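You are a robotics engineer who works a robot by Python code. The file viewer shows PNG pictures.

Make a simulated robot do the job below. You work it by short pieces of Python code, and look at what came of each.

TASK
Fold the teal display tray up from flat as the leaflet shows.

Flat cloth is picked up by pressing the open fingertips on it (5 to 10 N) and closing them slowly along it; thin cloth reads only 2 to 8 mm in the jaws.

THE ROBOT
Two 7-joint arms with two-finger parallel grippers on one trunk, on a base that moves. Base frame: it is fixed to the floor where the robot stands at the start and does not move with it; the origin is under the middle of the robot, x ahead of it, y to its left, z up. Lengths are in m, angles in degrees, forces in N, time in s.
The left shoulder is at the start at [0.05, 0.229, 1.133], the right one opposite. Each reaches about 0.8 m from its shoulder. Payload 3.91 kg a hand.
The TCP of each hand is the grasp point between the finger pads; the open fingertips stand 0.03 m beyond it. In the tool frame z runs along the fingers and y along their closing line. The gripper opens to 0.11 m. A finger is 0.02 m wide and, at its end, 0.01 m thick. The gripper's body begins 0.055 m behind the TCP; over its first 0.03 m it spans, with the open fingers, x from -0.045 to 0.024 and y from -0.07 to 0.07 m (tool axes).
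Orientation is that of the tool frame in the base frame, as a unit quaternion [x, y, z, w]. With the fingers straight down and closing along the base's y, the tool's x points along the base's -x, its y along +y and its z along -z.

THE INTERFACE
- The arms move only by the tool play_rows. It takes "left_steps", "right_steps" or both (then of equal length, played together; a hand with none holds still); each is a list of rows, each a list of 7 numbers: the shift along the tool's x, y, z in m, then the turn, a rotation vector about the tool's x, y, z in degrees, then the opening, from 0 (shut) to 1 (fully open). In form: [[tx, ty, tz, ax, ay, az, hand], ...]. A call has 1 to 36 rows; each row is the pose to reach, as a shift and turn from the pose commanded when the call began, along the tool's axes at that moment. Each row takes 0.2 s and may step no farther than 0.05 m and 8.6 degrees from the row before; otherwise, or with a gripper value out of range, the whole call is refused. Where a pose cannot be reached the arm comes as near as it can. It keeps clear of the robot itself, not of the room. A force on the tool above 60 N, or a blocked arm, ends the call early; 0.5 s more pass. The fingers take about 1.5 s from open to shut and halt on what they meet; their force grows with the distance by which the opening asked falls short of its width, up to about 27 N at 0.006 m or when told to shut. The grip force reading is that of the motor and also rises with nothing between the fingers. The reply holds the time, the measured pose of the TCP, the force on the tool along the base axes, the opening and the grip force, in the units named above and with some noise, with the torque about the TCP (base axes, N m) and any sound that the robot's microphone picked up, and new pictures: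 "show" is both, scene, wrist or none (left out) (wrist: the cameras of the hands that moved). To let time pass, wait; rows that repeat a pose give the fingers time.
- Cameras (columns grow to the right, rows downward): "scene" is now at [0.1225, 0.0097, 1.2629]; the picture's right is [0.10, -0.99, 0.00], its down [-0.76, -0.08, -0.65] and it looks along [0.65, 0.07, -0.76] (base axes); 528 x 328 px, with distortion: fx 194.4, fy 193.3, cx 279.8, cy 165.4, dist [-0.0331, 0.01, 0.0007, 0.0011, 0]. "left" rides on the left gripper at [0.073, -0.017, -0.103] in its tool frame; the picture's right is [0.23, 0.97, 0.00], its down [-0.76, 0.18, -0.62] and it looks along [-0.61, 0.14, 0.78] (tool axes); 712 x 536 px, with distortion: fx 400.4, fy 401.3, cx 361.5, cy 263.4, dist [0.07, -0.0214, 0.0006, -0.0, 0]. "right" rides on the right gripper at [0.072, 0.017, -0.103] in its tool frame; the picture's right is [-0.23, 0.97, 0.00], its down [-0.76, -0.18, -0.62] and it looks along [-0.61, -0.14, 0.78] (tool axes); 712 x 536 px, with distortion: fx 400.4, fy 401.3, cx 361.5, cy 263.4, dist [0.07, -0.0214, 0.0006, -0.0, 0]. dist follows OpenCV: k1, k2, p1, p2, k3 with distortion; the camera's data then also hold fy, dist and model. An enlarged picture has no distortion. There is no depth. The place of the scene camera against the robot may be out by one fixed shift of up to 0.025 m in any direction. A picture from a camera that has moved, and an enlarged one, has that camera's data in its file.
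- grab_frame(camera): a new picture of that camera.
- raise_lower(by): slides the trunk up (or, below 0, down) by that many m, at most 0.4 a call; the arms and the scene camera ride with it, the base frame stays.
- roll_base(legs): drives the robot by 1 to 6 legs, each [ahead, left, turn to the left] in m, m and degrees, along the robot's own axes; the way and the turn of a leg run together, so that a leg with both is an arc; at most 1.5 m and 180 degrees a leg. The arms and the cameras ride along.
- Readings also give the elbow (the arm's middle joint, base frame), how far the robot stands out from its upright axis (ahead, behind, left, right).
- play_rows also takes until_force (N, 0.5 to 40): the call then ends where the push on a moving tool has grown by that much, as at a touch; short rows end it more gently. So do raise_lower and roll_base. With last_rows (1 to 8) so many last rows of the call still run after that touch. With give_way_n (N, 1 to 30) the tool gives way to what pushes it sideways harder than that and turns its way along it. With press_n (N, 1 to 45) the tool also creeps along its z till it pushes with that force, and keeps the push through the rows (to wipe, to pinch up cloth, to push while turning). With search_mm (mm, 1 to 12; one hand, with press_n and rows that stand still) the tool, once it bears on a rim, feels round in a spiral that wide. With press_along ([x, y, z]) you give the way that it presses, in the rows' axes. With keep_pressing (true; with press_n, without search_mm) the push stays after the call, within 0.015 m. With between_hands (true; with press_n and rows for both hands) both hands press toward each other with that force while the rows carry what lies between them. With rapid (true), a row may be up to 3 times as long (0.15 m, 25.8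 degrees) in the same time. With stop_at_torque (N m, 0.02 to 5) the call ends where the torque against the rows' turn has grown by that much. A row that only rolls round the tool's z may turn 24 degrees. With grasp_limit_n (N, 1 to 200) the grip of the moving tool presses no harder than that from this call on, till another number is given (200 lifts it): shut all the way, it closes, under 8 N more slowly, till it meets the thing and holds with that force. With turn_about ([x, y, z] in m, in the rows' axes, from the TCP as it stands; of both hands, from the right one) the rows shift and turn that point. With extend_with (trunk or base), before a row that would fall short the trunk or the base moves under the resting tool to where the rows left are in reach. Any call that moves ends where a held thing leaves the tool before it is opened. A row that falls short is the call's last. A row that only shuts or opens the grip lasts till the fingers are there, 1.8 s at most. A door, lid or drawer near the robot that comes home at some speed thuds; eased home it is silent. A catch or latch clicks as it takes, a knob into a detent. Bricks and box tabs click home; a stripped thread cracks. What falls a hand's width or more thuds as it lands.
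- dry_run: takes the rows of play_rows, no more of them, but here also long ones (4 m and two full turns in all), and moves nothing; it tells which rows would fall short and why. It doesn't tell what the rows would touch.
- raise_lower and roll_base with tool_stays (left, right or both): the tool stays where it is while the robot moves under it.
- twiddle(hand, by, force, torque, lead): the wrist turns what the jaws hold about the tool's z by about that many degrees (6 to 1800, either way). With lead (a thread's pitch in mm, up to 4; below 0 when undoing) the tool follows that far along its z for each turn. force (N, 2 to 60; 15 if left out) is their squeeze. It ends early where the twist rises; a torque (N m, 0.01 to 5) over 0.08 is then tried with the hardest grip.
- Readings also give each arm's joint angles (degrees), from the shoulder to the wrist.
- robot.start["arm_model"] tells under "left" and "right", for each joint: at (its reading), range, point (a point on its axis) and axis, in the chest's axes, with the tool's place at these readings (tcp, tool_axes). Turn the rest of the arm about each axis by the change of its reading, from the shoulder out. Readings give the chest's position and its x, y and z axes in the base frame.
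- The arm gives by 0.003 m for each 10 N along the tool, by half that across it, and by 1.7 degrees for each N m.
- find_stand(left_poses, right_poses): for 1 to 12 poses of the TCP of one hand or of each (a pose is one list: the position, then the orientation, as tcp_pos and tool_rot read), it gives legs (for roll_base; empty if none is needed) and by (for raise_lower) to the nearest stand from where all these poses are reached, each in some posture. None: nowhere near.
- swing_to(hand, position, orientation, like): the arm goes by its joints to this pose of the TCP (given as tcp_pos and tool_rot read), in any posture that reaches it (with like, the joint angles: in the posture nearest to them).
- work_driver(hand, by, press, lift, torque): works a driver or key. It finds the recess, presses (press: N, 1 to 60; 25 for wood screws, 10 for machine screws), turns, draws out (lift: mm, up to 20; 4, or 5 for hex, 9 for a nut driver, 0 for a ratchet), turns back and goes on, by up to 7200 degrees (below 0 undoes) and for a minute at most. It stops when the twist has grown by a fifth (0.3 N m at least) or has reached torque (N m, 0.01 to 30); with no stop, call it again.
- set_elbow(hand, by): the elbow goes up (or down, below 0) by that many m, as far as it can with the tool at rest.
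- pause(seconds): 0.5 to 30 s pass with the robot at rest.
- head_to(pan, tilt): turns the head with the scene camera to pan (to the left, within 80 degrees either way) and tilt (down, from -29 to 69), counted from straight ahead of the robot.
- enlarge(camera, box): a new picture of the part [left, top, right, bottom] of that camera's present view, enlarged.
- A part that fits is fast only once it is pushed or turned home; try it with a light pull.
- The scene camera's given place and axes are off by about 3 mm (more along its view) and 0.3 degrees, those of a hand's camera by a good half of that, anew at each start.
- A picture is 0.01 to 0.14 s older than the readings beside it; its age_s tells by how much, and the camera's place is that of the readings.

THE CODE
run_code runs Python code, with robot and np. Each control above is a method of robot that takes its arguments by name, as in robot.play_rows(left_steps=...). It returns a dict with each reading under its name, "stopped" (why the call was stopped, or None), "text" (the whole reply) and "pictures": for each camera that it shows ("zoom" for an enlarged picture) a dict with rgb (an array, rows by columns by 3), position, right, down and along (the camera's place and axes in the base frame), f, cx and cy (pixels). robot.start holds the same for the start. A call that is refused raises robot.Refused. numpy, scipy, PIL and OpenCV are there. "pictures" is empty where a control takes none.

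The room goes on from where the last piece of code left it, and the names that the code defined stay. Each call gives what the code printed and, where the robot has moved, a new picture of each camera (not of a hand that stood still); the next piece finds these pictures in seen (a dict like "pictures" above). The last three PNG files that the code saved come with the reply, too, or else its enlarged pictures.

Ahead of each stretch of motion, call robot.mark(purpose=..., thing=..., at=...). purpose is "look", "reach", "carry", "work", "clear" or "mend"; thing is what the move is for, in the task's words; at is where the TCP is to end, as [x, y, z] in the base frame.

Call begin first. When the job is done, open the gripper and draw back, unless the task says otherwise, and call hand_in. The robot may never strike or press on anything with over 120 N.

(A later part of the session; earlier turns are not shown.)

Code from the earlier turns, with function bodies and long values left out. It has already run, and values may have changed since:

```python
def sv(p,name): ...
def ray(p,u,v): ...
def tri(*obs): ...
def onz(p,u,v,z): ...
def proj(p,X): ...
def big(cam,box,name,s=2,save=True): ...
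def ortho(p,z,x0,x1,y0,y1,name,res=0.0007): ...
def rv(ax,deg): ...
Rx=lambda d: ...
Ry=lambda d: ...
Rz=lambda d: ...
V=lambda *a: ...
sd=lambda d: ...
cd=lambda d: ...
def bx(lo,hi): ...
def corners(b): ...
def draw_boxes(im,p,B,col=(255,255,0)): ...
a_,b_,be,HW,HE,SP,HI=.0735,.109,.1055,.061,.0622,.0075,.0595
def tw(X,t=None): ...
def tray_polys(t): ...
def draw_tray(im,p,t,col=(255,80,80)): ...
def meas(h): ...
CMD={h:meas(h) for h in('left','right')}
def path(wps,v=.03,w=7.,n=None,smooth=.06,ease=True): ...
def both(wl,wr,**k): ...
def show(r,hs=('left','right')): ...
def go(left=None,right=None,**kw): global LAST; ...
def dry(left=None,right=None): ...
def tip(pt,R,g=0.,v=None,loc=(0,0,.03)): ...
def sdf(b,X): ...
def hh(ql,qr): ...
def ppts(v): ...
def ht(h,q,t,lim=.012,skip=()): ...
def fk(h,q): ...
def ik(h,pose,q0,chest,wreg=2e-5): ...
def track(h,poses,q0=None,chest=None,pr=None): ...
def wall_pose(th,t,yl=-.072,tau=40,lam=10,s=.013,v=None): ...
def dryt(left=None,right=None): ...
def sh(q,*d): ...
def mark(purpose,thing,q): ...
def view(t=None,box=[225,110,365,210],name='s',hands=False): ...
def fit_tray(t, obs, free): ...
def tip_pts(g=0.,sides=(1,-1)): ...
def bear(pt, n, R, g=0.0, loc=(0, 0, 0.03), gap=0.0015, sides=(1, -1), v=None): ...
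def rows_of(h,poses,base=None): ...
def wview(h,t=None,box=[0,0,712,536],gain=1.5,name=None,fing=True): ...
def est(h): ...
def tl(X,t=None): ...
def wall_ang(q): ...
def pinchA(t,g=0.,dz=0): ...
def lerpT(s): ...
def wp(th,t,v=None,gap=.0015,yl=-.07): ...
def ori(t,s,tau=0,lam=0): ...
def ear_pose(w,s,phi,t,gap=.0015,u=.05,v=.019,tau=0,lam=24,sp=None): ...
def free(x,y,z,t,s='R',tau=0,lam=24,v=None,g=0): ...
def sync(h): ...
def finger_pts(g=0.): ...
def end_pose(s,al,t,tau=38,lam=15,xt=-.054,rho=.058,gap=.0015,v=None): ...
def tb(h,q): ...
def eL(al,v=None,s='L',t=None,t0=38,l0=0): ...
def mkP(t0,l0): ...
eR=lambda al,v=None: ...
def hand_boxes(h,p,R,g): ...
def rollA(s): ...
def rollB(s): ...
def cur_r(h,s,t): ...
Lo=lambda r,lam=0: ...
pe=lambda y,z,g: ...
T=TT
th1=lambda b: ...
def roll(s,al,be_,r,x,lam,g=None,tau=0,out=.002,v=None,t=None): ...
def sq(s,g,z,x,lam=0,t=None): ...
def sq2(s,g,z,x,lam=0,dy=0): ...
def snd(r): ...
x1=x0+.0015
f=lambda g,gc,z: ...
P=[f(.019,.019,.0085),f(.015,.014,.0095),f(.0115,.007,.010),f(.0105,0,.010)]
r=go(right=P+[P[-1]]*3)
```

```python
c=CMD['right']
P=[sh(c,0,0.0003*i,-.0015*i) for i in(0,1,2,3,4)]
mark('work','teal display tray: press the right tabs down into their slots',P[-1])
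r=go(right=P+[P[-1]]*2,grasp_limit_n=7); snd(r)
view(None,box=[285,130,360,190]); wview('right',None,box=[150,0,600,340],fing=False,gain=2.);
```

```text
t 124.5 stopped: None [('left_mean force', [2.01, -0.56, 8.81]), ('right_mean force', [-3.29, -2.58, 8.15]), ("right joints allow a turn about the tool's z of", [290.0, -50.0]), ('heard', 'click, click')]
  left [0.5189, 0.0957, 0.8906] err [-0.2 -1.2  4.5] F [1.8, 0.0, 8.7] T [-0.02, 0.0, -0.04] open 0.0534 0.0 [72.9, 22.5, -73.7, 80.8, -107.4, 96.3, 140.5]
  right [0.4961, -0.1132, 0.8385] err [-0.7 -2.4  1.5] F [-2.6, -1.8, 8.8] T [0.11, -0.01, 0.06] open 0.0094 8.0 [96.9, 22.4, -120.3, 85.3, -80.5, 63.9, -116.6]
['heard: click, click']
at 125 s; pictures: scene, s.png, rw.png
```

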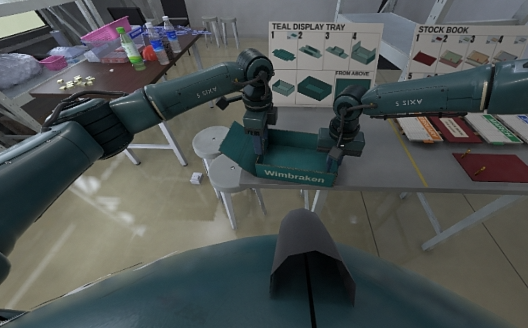

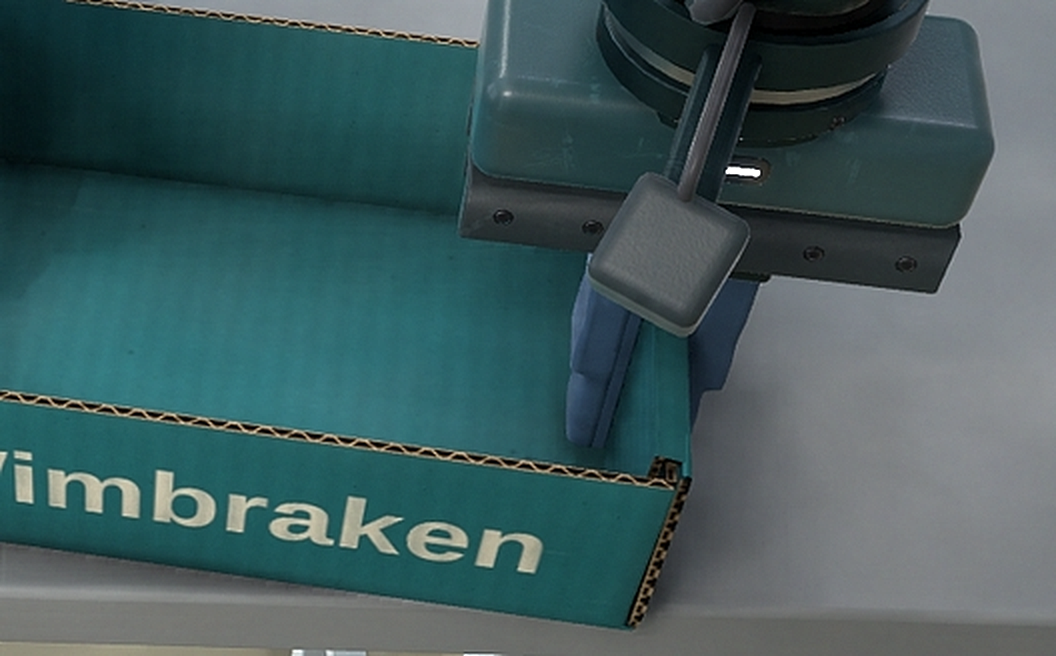

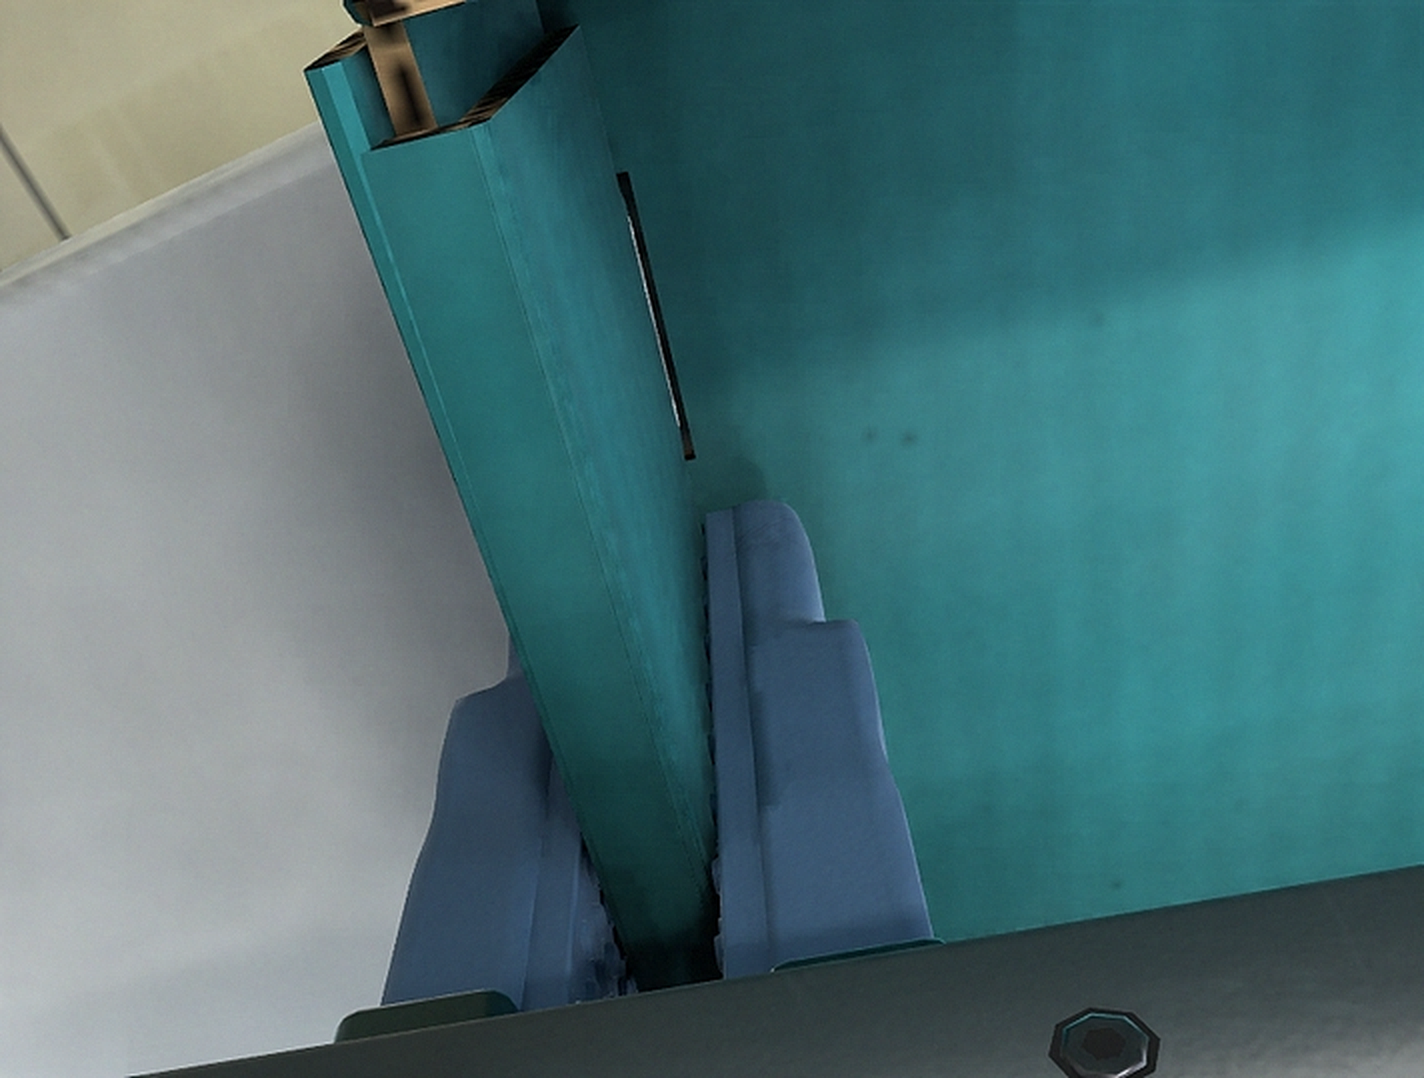

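```python
m=meas('right'); CMD['right']=(est('right'),)+CMD['right'][1:]; c=CMD['right']; ey=Rz(T['yaw'])@V(0,1,0)
p0=m[0].copy(); print(tl(p0),c[0])
P=[(p0,c[1],.014)]+[(p0+ey*((g-.0094)/2-.003)-V(0,0,dz),c[1],g) for g,dz in((.026,0),(.038,0),(.05,.001),(.062,.002),(.07,.003))]
mark('reach','teal display tray: its floor',P[-1])
r=go(right=P,grasp_limit_n=200); snd(r); sync('right')
mark('work','teal display tray: hold its floor down',sh(P[-1],0,0,-.003))
r=go(right=[CMD['right']]*4,press_n=16,keep_pressing=True); snd(r)
T.update(R=90,R1=90,R2=90)
view(T,box=[240,120,360,200]); wview('right',None,box=[50,0,500,340],fing=False,gain=2.);
```

```text
[-0.006  -0.1067  0.0355] [ 0.4966 -0.1129  0.8341]
t 126.1 stopped: None [("right joints allow a turn about the tool's z of", [290.0, -50.0])]
  left [0.5189, 0.0959, 0.8904] err [-0.2 -1.   4.3] F [0.0, -0.4, 9.3] T [-0.01, 0.04, -0.03] open 0.053 0.1 [72.9, 22.5, -73.7, 80.8, -107.3, 96.4, 140.5]
  right [0.4981, -0.0854, 0.8347] err [-0.1  0.6 -0.8] F [-0.1, 0.1, -0.1] T [0.01, -0.03, -0.02] open 0.0701 0.1 [95.7, 18.2, -119.1, 82.3, -79.9, 64.6, -115.2]
[]
t 127.1 stopped: None [('left_mean force', [2.3, -0.26, 8.13]), ('right_mean force', [-2.6, -1.97, 11.36]), ('right_still pressing with', 16), ("right joints allow a turn about the tool's z of", [290.0, -50.0])]
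  left [0.5188, 0.096, 0.8904] err [-0.3 -0.9  4.3] F [2.2, 0.3, 8.0] T [0.0, 0.02, 0.01] open 0.053 0.0 [72.9, 22.5, -73.8, 80.7, -107.4, 96.3, 140.4]
  right [0.4982, -0.086, 0.8335] err [-0.6 -0.4  8.5] F [-3.3, -2.0, 17.0] T [0.56, 0.02, 0.03] open 0.0699 0.0 [95.1, 18.7, -118.9, 82.4, -80.2, 63.6, -115.6]
[]
at 127 s; pictures: scene, right, s.png, so.png, rw.png
```

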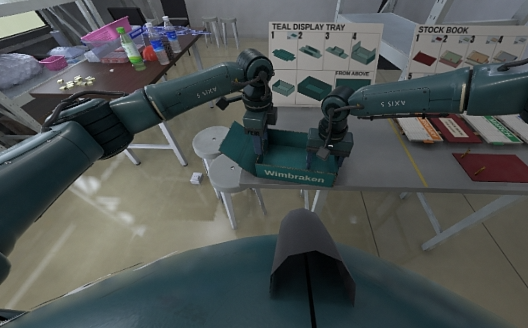

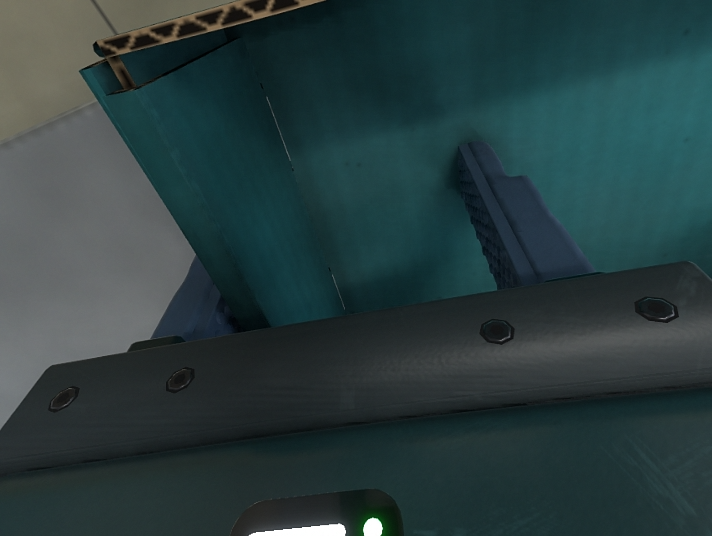

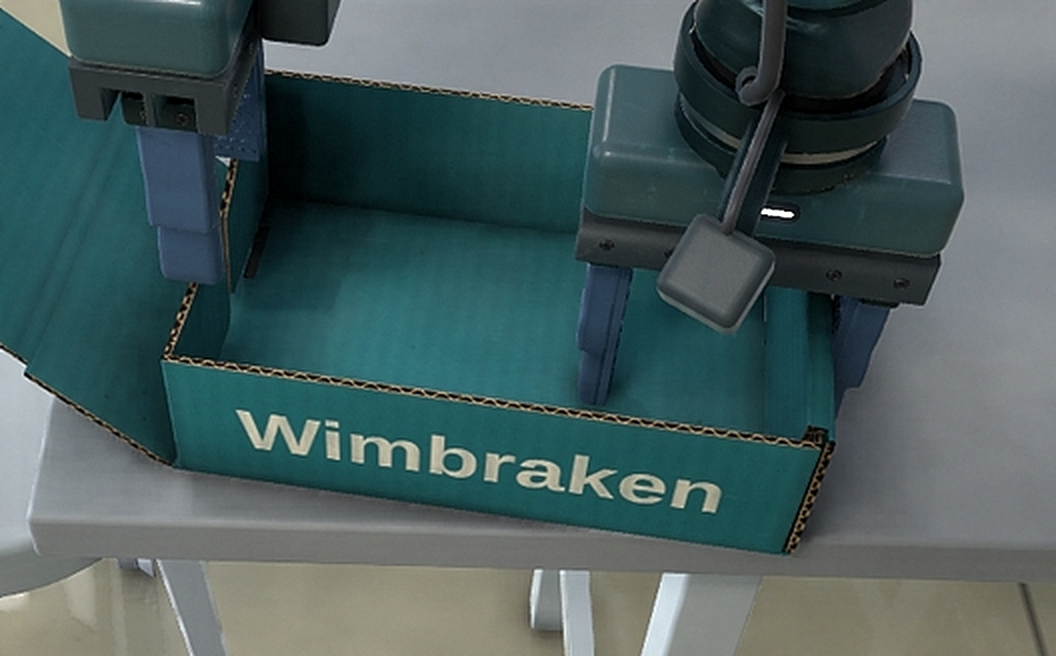

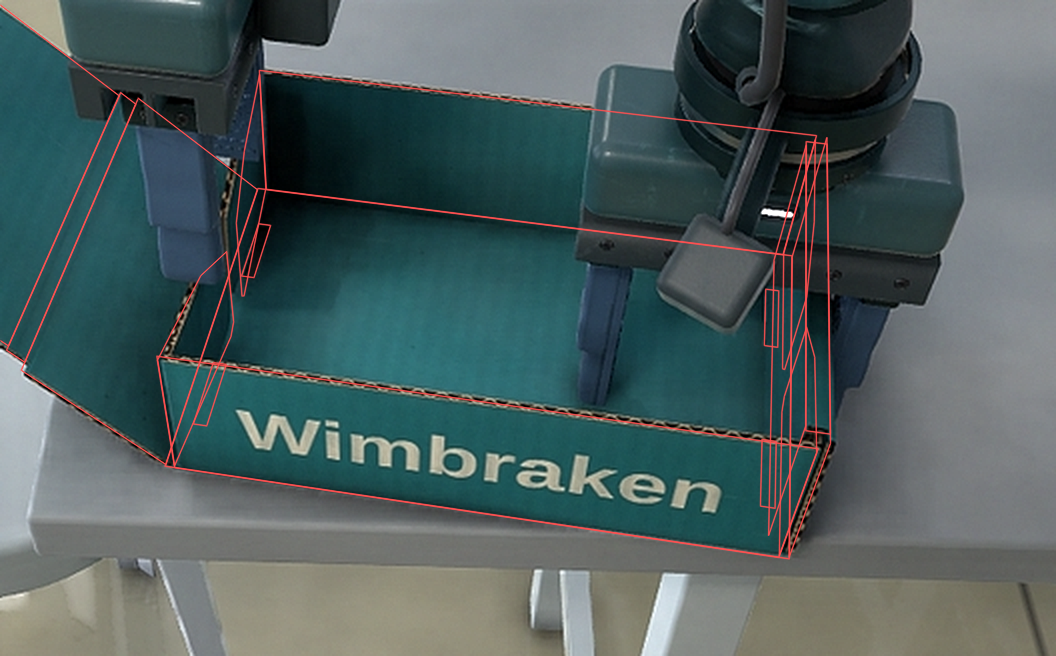

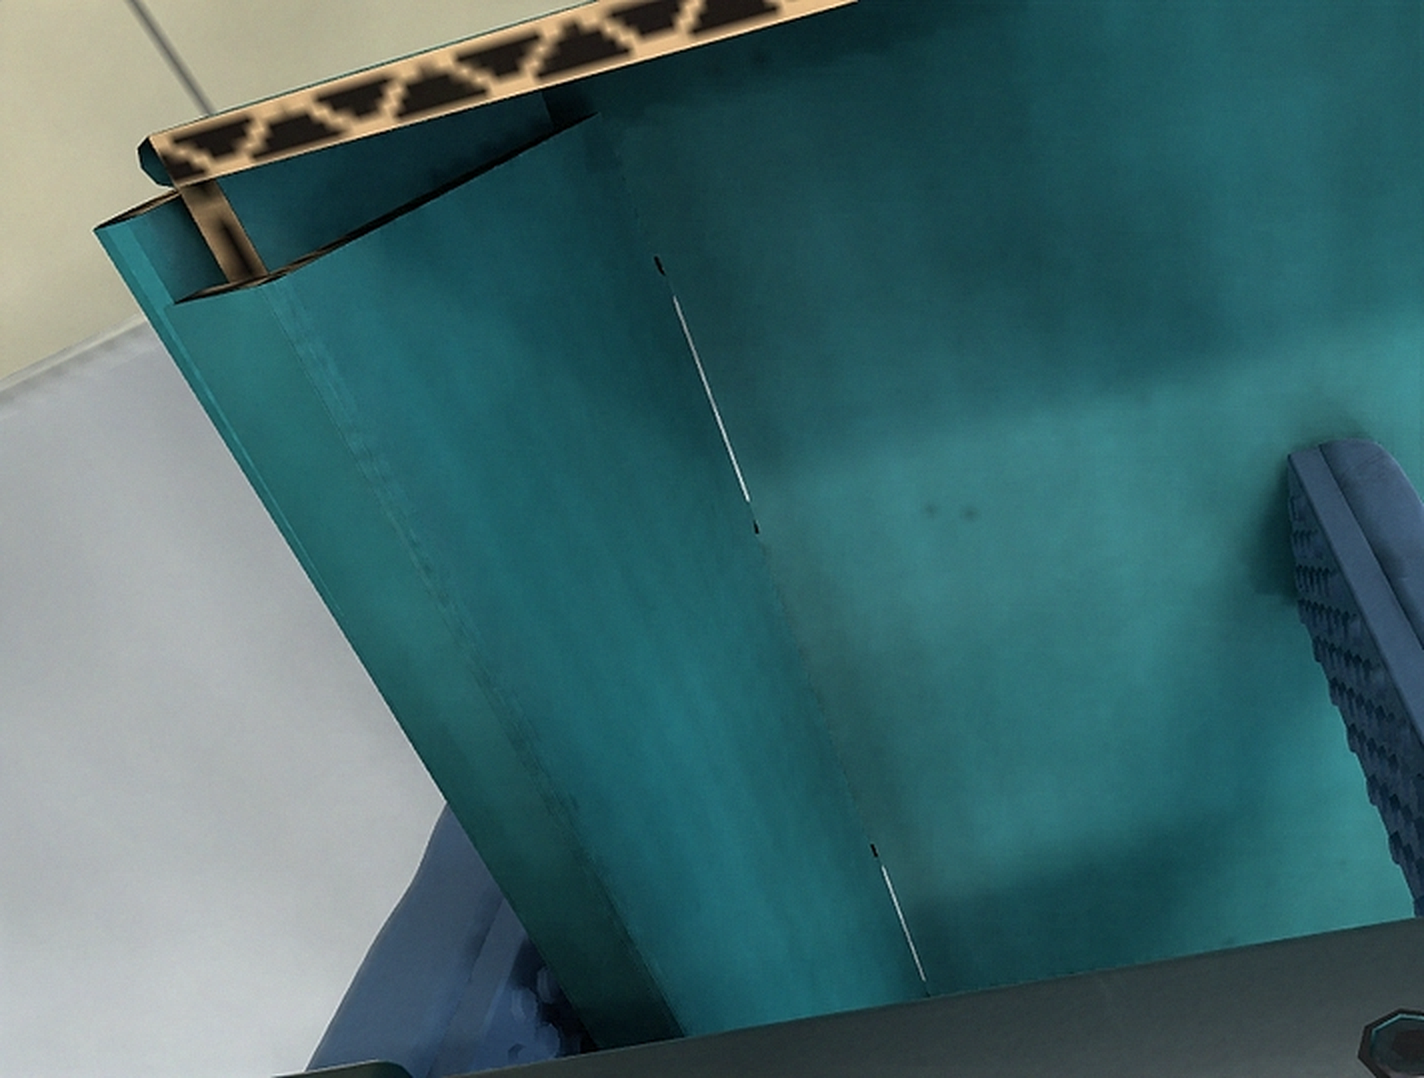

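```python
T=fit_tray(T,[('s','N',2,164,358),('s','N',3,820,446),('s','floor',0,791,553),('s','floor',3,168,464),('s','L',3,25,376),('s','R',3,831,443)],['x','y','yaw','N','L'])
def edge_pose(al,b,lam=30,d=.016,v=None,off=.0015):
    E=lambda a:V(0,cd(a),sd(a)); pt=V(0,b_,-.0013)+HE*E(al)+SP*E(al+th1(b))+HI*E(al+b)-off*E(al+b+90)
    return tip(tw(pt),ori(T,'L',0,lam),0,v,loc=(0,.01,.03-d))
CMD['left']=(est('left'),)+CMD['left'][1:]; c=CMD['left']; m=meas('left'); ey=Rz(T['yaw'])@V(0,1,0)
pre=sh(edge_pose(T['L'],0),*(ey*.006))
w=[c,(m[0]+V(0,0,.016),Lo(268),.05,.012),tip(tw([0,.135,.105]),Lo(245,8),.02),tip(tw([0,.20,.118]),Lo(212,20),0),tip(tw([0,.232,.098]),Lo(190,28),0),pre+(.015,)]
PA=path(w,w=7.5); print([ht('left',q,T) for q in PA[2:]])
r1=.0435
specA=[(65,18,r1,29,0),(78,25,r1,26,.012),(88,36,r1,23,.034),(90,56,r1,20,.056)]
specB=[(90,78,r1+.0005,20,.058),(90,97,r1+.001,20,.057),(90,118,r1+.003,19,None),(90,135,.051,13,None),(90,147,.0555,5,None),(90,155,.058,-1,None)]
mkq=lambda sp,v:[roll('L',al,b,rr,0,lam,g,v=v) for al,b,rr,lam,g in sp]
wB=[pre,edge_pose(T['L']+1,1,v=.008),edge_pose(52,10,v=.011)]+mkq(specA,.011); PB=path(wB)
for q,(al,b,*_) in zip(wB[2:]+mkq(specB,.007),[(52,10)]+specA+specB): print(al,b,tl(q[0]),round(q[2],4),hh(q,meas('right'))[0],tb('left',q),ht('left',q,{**T,'L':al,'L1':th1(b),'L2':b-th1(b)},.008,skip=['NL','FL']))
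print(len(PA),len(PB),dryt(left=PA[::2]+PB[::2]+mkq(specB,.007)))
```

```text
{'x': np.float64(0.511), 'y': np.float64(-0.0081), 'yaw': np.float64(-4.08), 'N': np.float64(88.8828), 'L': np.float64(40.6944)} res [-4.  -1.2  1.8 -0.1  1.5  2.7  0.1  2.5 -2.7 -3.3  3.1 -3. ]
[[], [], [], [], [], [], [], [], [], [], [], [], [('L2', 'tip+1', 11.1)], [('L2', 'tip+1', 8.4)], [('L2', 'tip+1', 7.3)]]
52 10 [-0.      0.1959  0.1132] 0 0.1902 0.0874 [('L2', 'tip+1', 1.6)]
65 18 [-0.      0.1647  0.1297] 0 0.1594 0.1016 [('L2', 'tip+1', -0.0)]
78 25 [-0.      0.1361  0.1333] 0.012 0.1267 0.1023 [('L2', 'tip+1', -0.6)]
88 36 [-0.      0.1154  0.1247] 0.034 0.0969 0.0895 [('L2', 'tip+1', -1.3)]
90 56 [0.     0.1074 0.1088] 0.056 0.0794 0.0706 [('L2', 'tip+1', -1.0)]
90 78 [0.     0.1001 0.0924] 0.058 0.0716 0.0539 [('L2', 'tip+1', -0.1)]
90 97 [0.     0.0974 0.0779] 0.057 0.0726 0.0396 [('L', 'tip-1', 4.9), ('L2', 'tip+1', 0.2)]
90 118 [-0.      0.0962  0.0624] 0.052 0.0746 0.0253 [('L', 'tip-1', 2.1), ('L2', 'tip+1', 0.3)]
90 135 [0.     0.0951 0.0518] 0.0464 0.0661 0.0181 [('L', 'tip-1', 2.2), ('L2', 'tip+1', 0.4)]
90 147 [0.     0.0936 0.0451] 0.0401 0.0556 0.0156 [('L', 'tip-1', 2.2), ('L1', 'fin-1', 6.2), ('L2', 'tip+1', 1.3)]
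90 155 [0.     0.0932 0.0409] 0.0346 0.0487 0.0134 [('L', 'fin-1', 1.1), ('L1', 'fin-1', 1.1), ('L2', 'tip+1', 1.2)]
17 16 every row is in reach
at 127 s; pictures: scene
```

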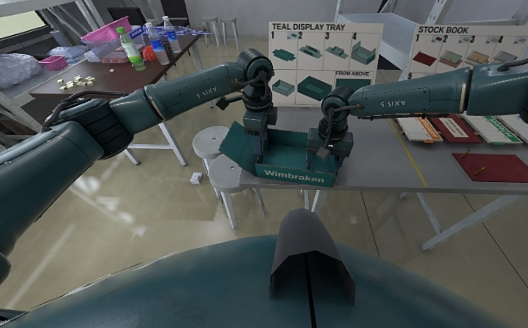

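```python
mark('reach','teal display tray: left end flap',PA[-1])
r=go(left=PA); snd(r); sync('left')
view({**T,'N':85,'F':85,'NL':80,'FL':80},box=[222,112,362,205]); wview('left',{**T,'N':85,'F':85,'NL':80,'FL':80});
```

```text
t 131.0 stopped: None [('right_still pressing with', 16), ("left joints allow a turn about the tool's z of", [190.0, -150.0])]
  left [0.5263, 0.2228, 0.893] err [-1.   1.9  1.1] F [-0.7, -0.2, 0.1] T [-0.02, -0.01, 0.0] open 0.0003 21.2 [61.8, 44.9, -58.6, 78.3, -83.9, 84.0, 22.8]
  right [0.4984, -0.086, 0.8335] err [-0.4 -0.4  8.5] F [-3.3, -3.0, 15.2] T [0.48, 0.03, 0.09] open 0.0699 0.2 [95.2, 18.8, -118.9, 82.5, -80.2, 63.6, -115.7]
[]
at 131 s; pictures: scene, left, s.png, so.png, lw.png
```

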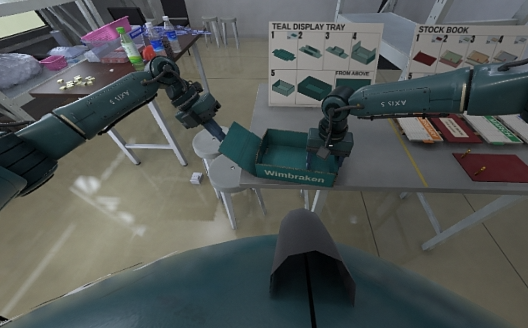

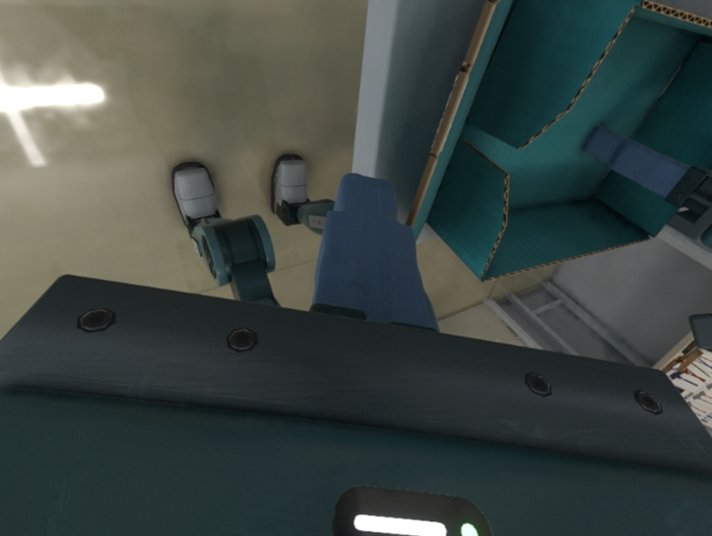

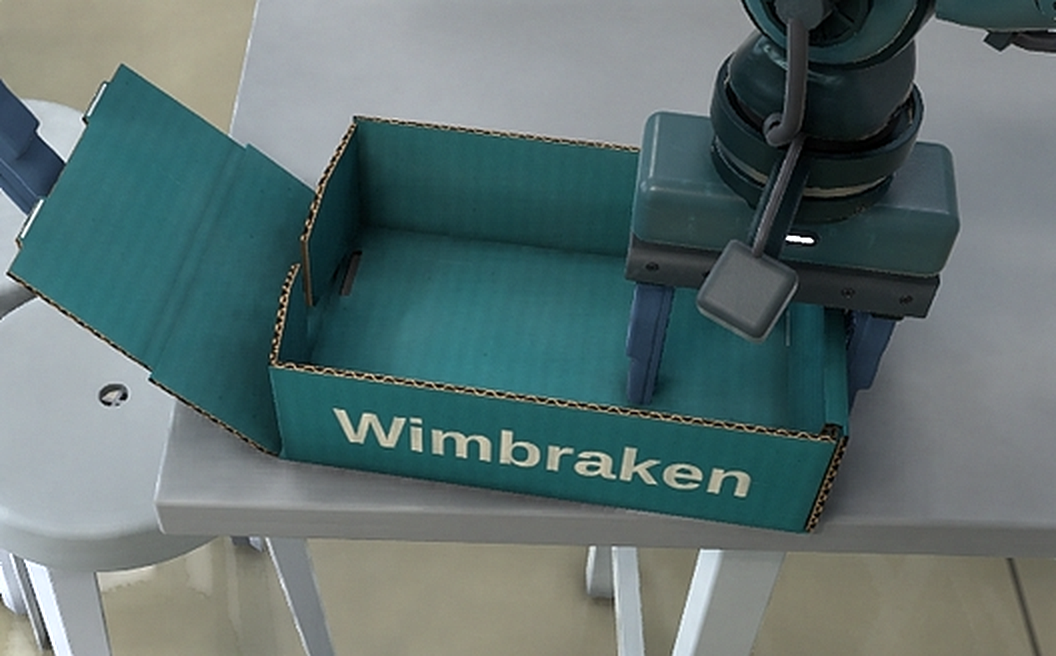

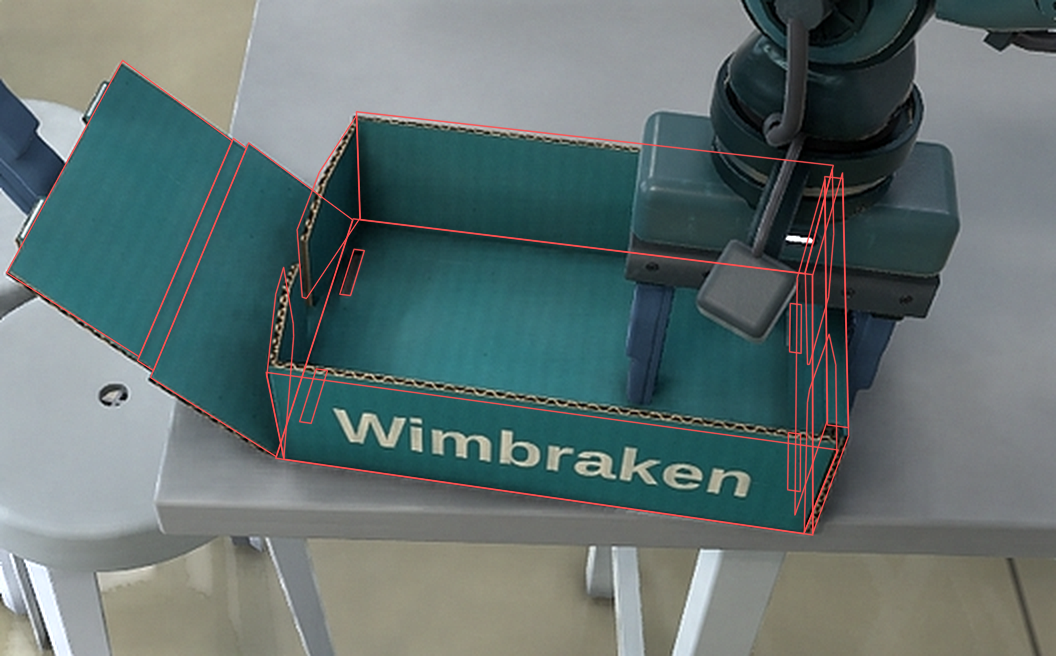

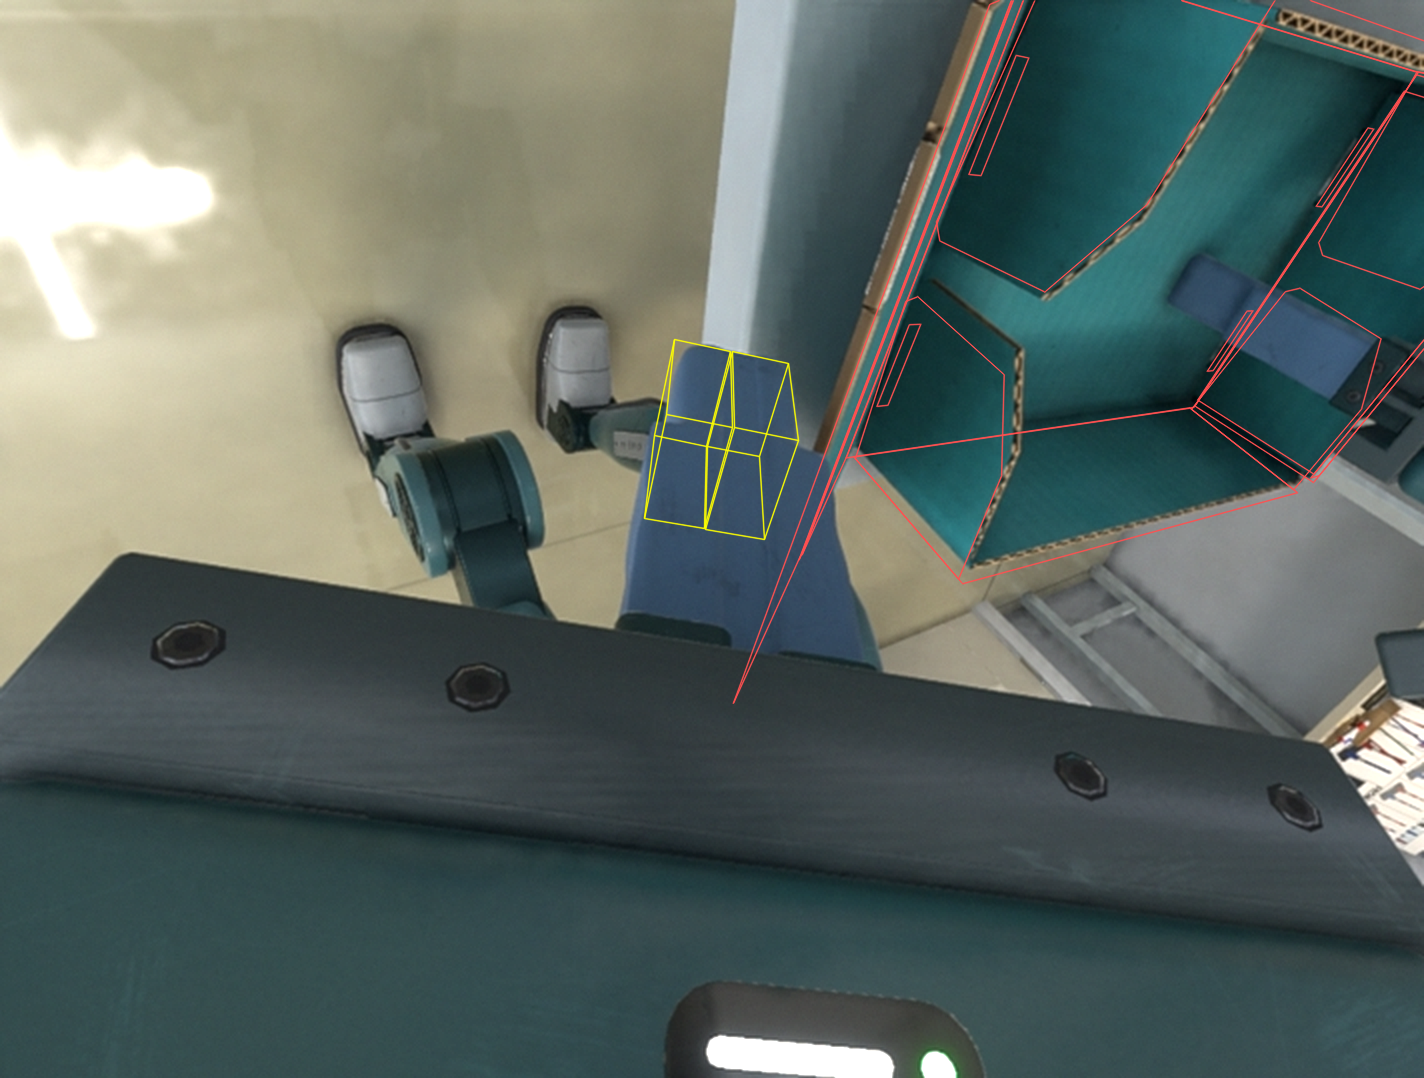

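```python
T.update(N=88,F=88,NL=90,FL=90)
PB=path([CMD['left']]+wB[1:])
mark('work','teal display tray: raise the left end wall and roll its inner wall over',PB[-1])
r=go(left=PB); snd(r)
TT={**T,'L':90,'L1':th1(56),'L2':56-th1(56)}
view(TT,box=[235,115,335,195]); print(cur_r('left','L',TT))
```

```text
t 134.6 stopped: None [('right_still pressing with', 16), ("left joints allow a turn about the tool's z of", [210.0, -130.0])]
  left [0.52, 0.0973, 0.9142] err [ 1.4 -1.7  2.4] F [0.5, -0.6, 2.7] T [-0.11, 0.01, -0.01] open 0.056 0.5 [69.4, 30.4, -66.3, 83.6, -94.7, 85.9, 44.4]
  right [0.4984, -0.0859, 0.8335] err [-0.4 -0.3  8.5] F [-2.7, -2.8, 14.8] T [0.48, -0.01, 0.08] open 0.0697 0.1 [95.1, 18.8, -118.9, 82.4, -80.2, 63.6, -115.7]
[]
(np.float64(0.046433899351391264), np.float64(-0.002465639397467825), np.float64(0.0014904137826109755))
at 135 s; pictures: scene, left, s.png, so.png
```

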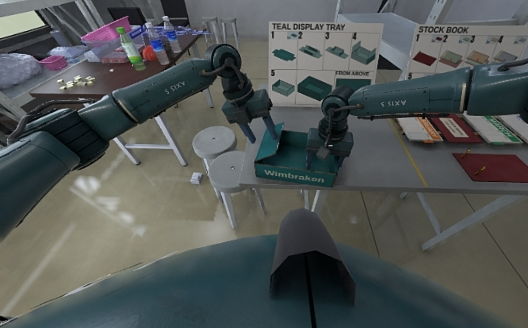

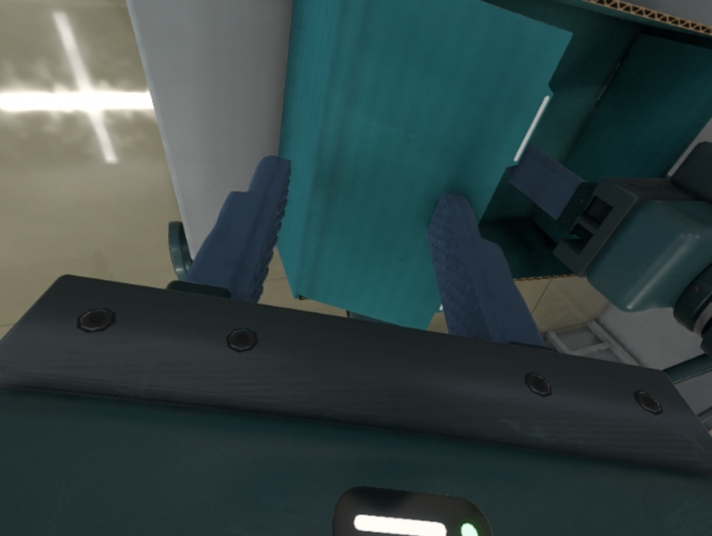

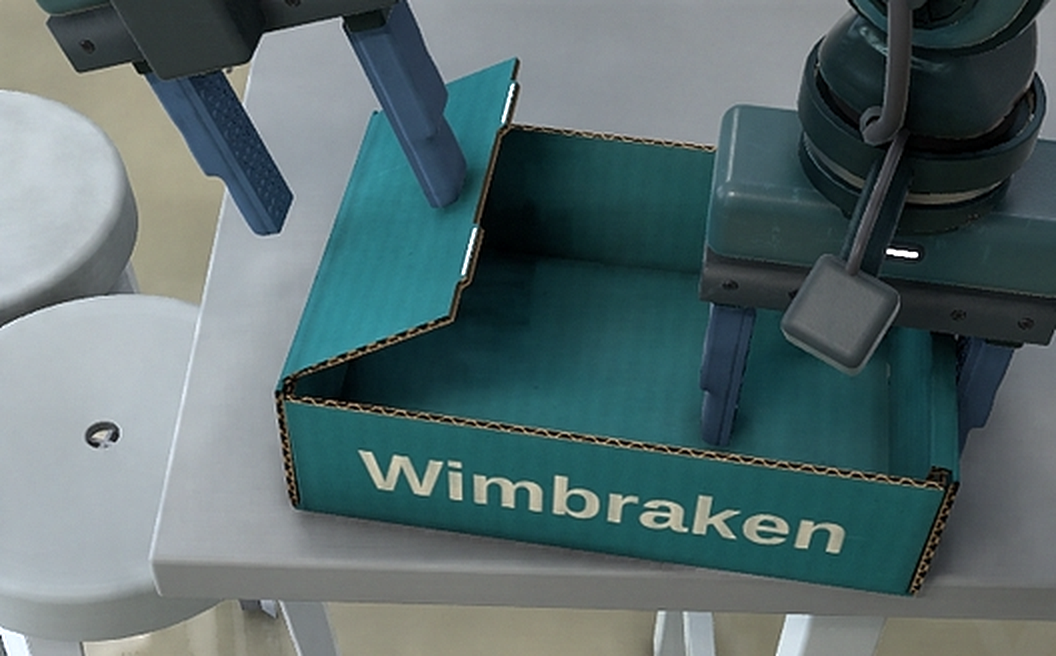

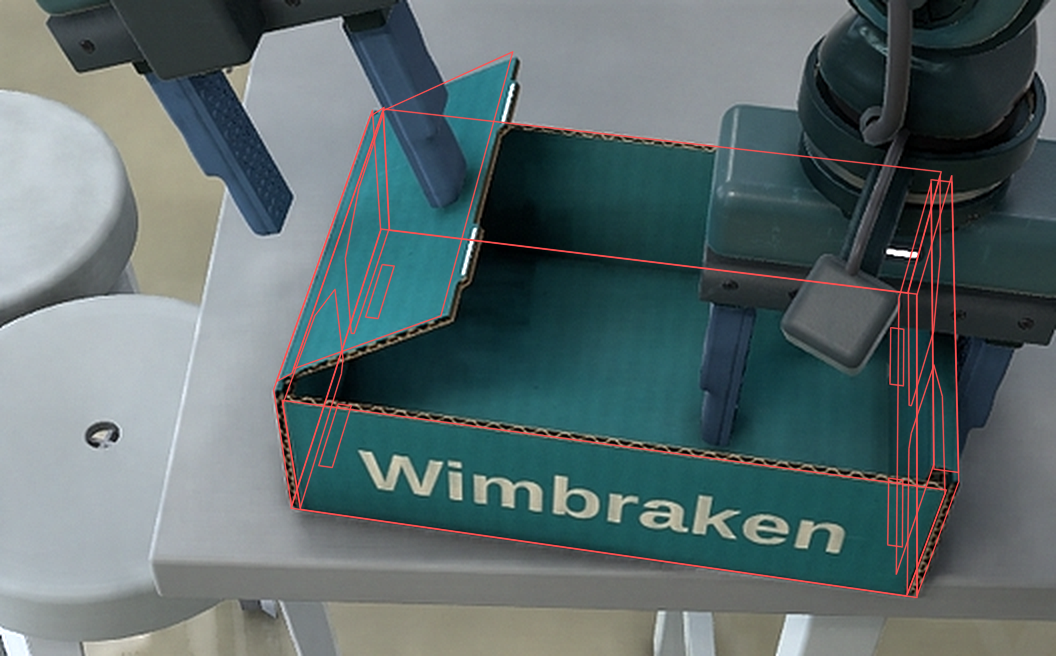

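```python
CMD['left']=(est('left'),)+CMD['left'][1:]
specB=[(90,78,.046,20,.059),(90,97,.0465,20,.058),(90,118,.048,19,None),(90,135,.0515,13,None),(90,147,.0555,5,None),(90,156,.0595,-1,None)]
PC=path([CMD['left']]+mkq(specB,.007)); print(len(PC),tl(PC[-1][0]),PC[-1][2])
mark('work','teal display tray: roll the left inner wall over the ears',PC[-1])
r=go(left=PC,until_force=12); snd(r)
TT={**T,'L':90,'L1':th1(156),'L2':156-th1(156)}
view(TT,box=[235,115,335,195]); wview('left',None,box=[150,0,600,340],fing=False,gain=2.);
```

```text
13 [0.     0.0933 0.039 ] 0.03434938690851004
t 138.3 stopped: None [('right_still pressing with', 16), ("left joints allow a turn about the tool's z of", [220.0, -140.0])]
  left [0.518, 0.086, 0.8412] err [ 0.4  1.  -0.8] F [-0.9, -2.0, 0.5] T [-0.08, 0.0, -0.02] open 0.0348 0.3 [70.6, 20.4, -79.1, 77.2, -109.2, 90.4, 50.9]
  right [0.4985, -0.0858, 0.8335] err [-0.3 -0.2  8.5] F [-2.6, -3.0, 15.3] T [0.48, 0.03, 0.07] open 0.0697 0.0 [95.1, 18.7, -118.8, 82.4, -80.2, 63.6, -115.8]
[]
at 138 s; pictures: scene, left, s.png, so.png, lw.png
```

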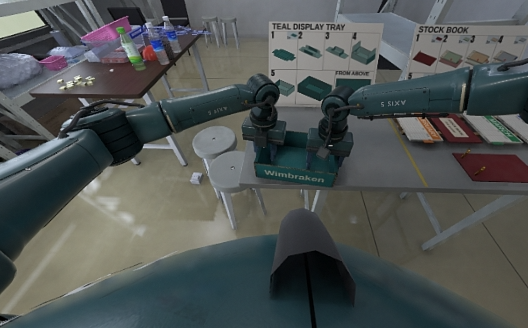

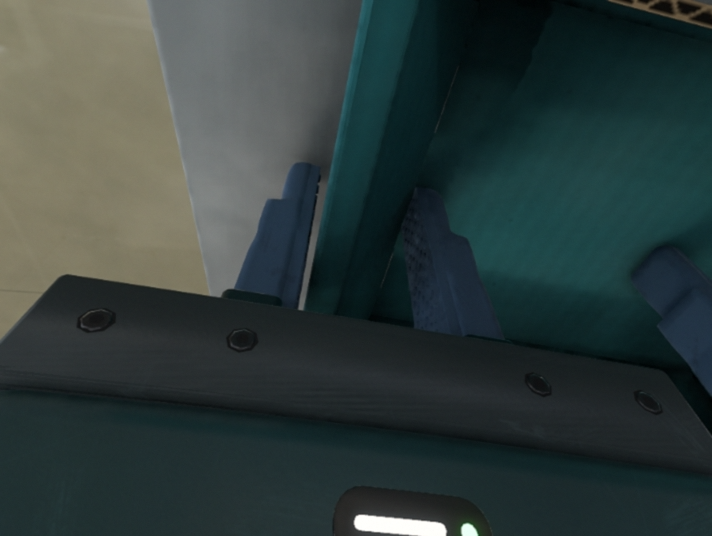

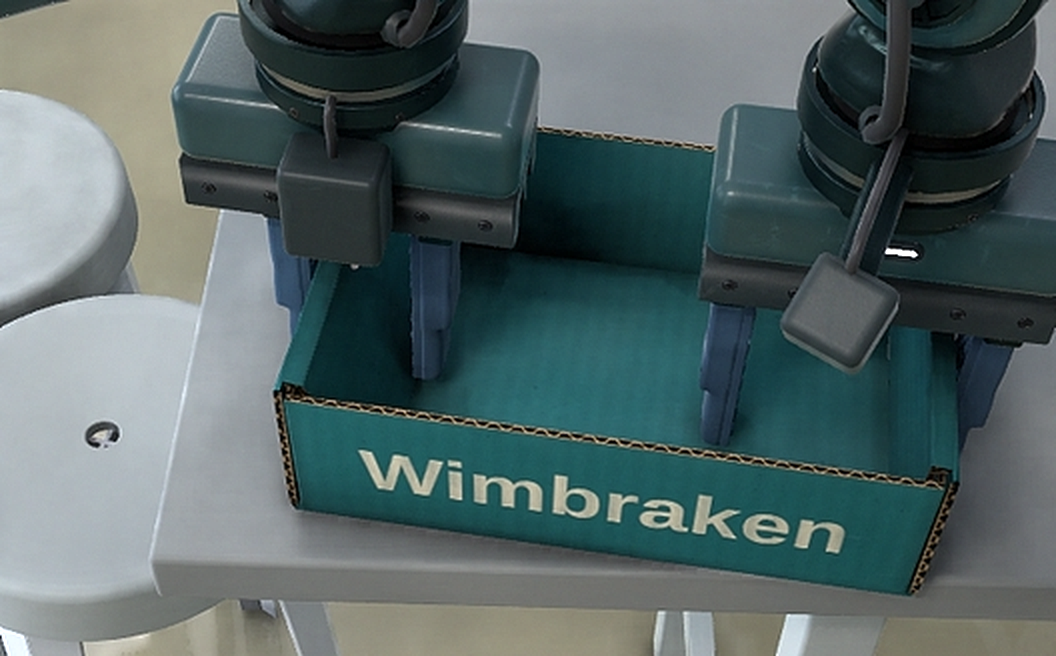

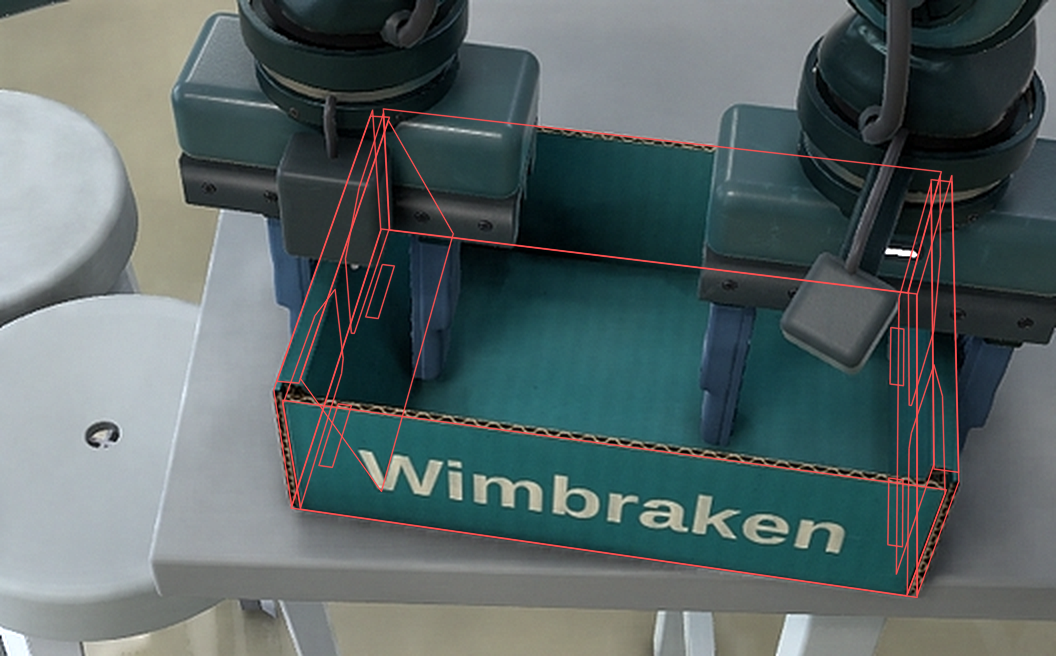

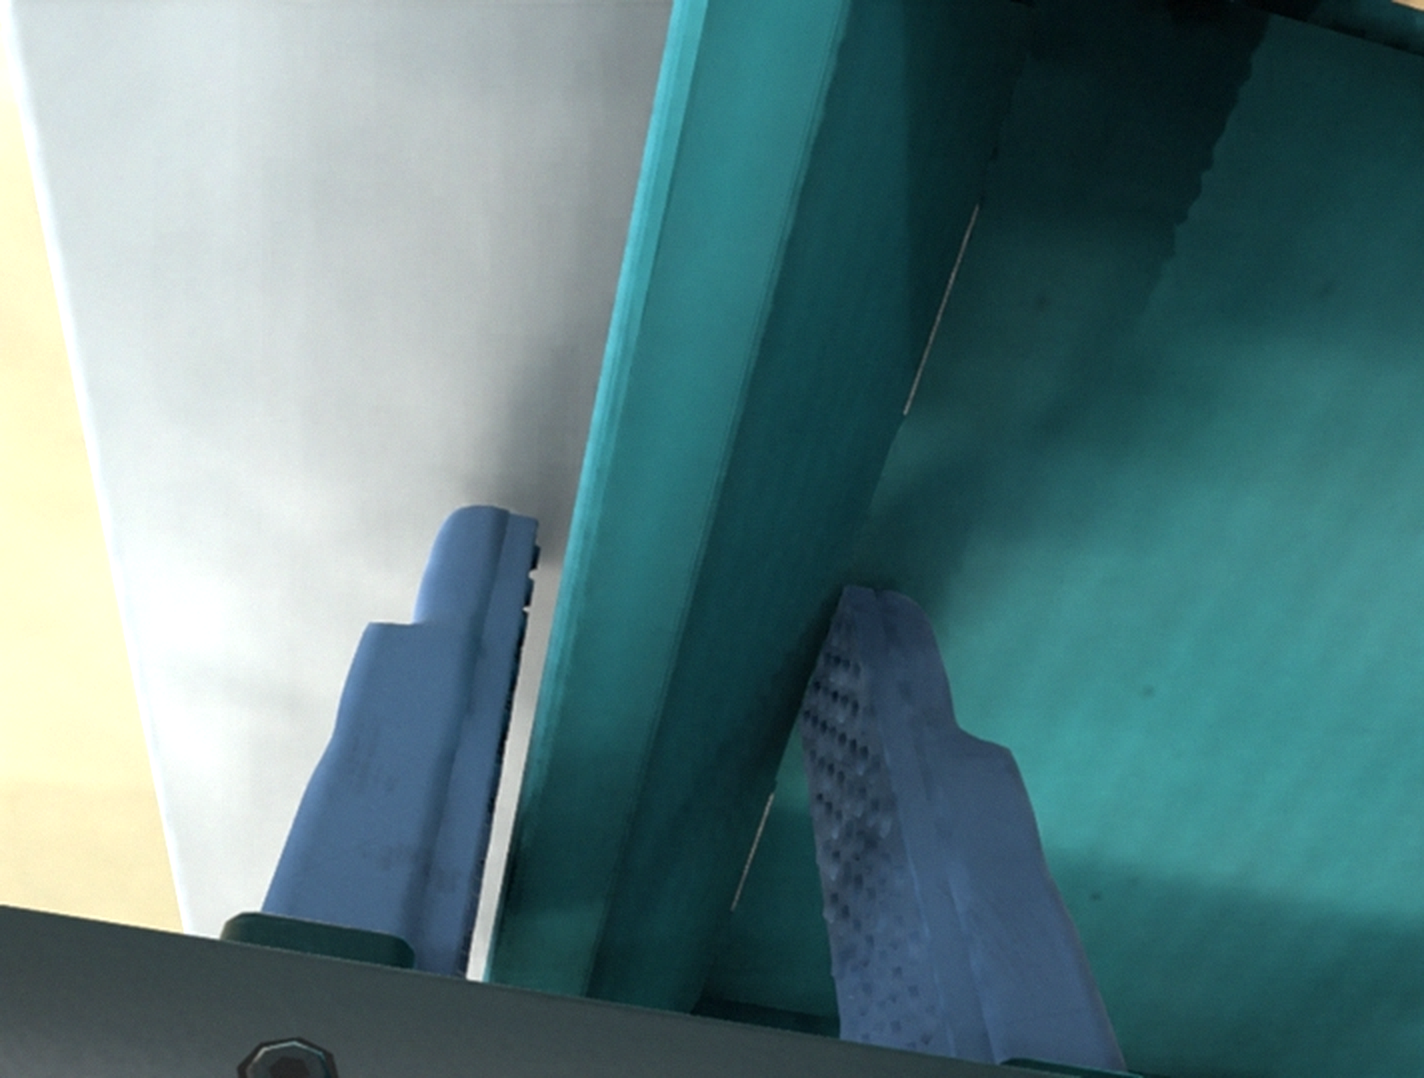

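```python
f=lambda g,gc,z,lam=0:sq('L',g,z,0,lam)[:2]+(gc,)
P=[f(.030,.030,.0075,-1),f(.025,.025,.007,-.7),f(.020,.0195,.0075,-.3),f(.015,.014,.008),f(.0115,.007,.0085),f(.0105,0,.0085)]
mark('work','teal display tray: press the left inner wall home',P[-1])
r=go(left=P+[P[-1]]*2); snd(r)
if not r['stopped'] and r['left_opening']<.0102:
    c=CMD['left']; P=[sh(c,0,0,-.0015*i) for i in(0,1,2,3,4)]
    mark('work','teal display tray: press the left tabs down into their slots',P[-1])
    r=go(left=P+[P[-1]]*2,grasp_limit_n=7); snd(r)
view(None,box=[235,115,335,195]); wview('left',None,box=[150,0,600,340],fing=False,gain=2.);
```

```text
t 140.5 stopped: None [('left_mean force', [1.12, -2.39, 4.26]), ('right_mean force', [-1.88, -0.82, 14.86]), ('right_still pressing with', 16), ("left joints allow a turn about the tool's z of", [220.0, -140.0])]
  left [0.5189, 0.0966, 0.8422] err [ 0.4 -0.5  0.7] F [1.7, -1.6, 4.6] T [0.14, -0.17, 0.08] open 0.0087 27.1 [70.2, 22.6, -78.5, 78.8, -108.7, 89.6, 50.1]
  right [0.4988, -0.0844, 0.8322] err [-0.   1.2  7.2] F [-1.6, -0.5, 14.9] T [0.51, -0.03, 0.13] open 0.07 0.1 [95.1, 18.7, -118.8, 82.3, -80.2, 63.5, -115.8]
[]
t 142.1 stopped: None [('left_mean force', [-1.47, -1.64, 8.88]), ('right_mean force', [-0.67, -0.55, 16.51]), ('right_still pressing with', 16), ("left joints allow a turn about the tool's z of", [220.0, -150.0]), ('heard', 'click, click')]
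  left [0.5183, 0.0981, 0.8383] err [-0.2  1.   2.8] F [-0.3, -1.5, 8.7] T [-0.01, 0.03, 0.03] open 0.0098 7.9 [69.9, 22.4, -78.6, 78.1, -108.9, 89.2, 49.8]
  right [0.4987, -0.0845, 0.8321] err [-0.1  1.1  7.1] F [-0.9, -0.6, 16.4] T [0.62, -0.03, 0.07] open 0.0701 0.2 [95.1, 18.8, -118.8, 82.4, -80.3, 63.3, -115.7]
['heard: click, click']
at 142 s; pictures: scene, left, s.png, lw.png
```

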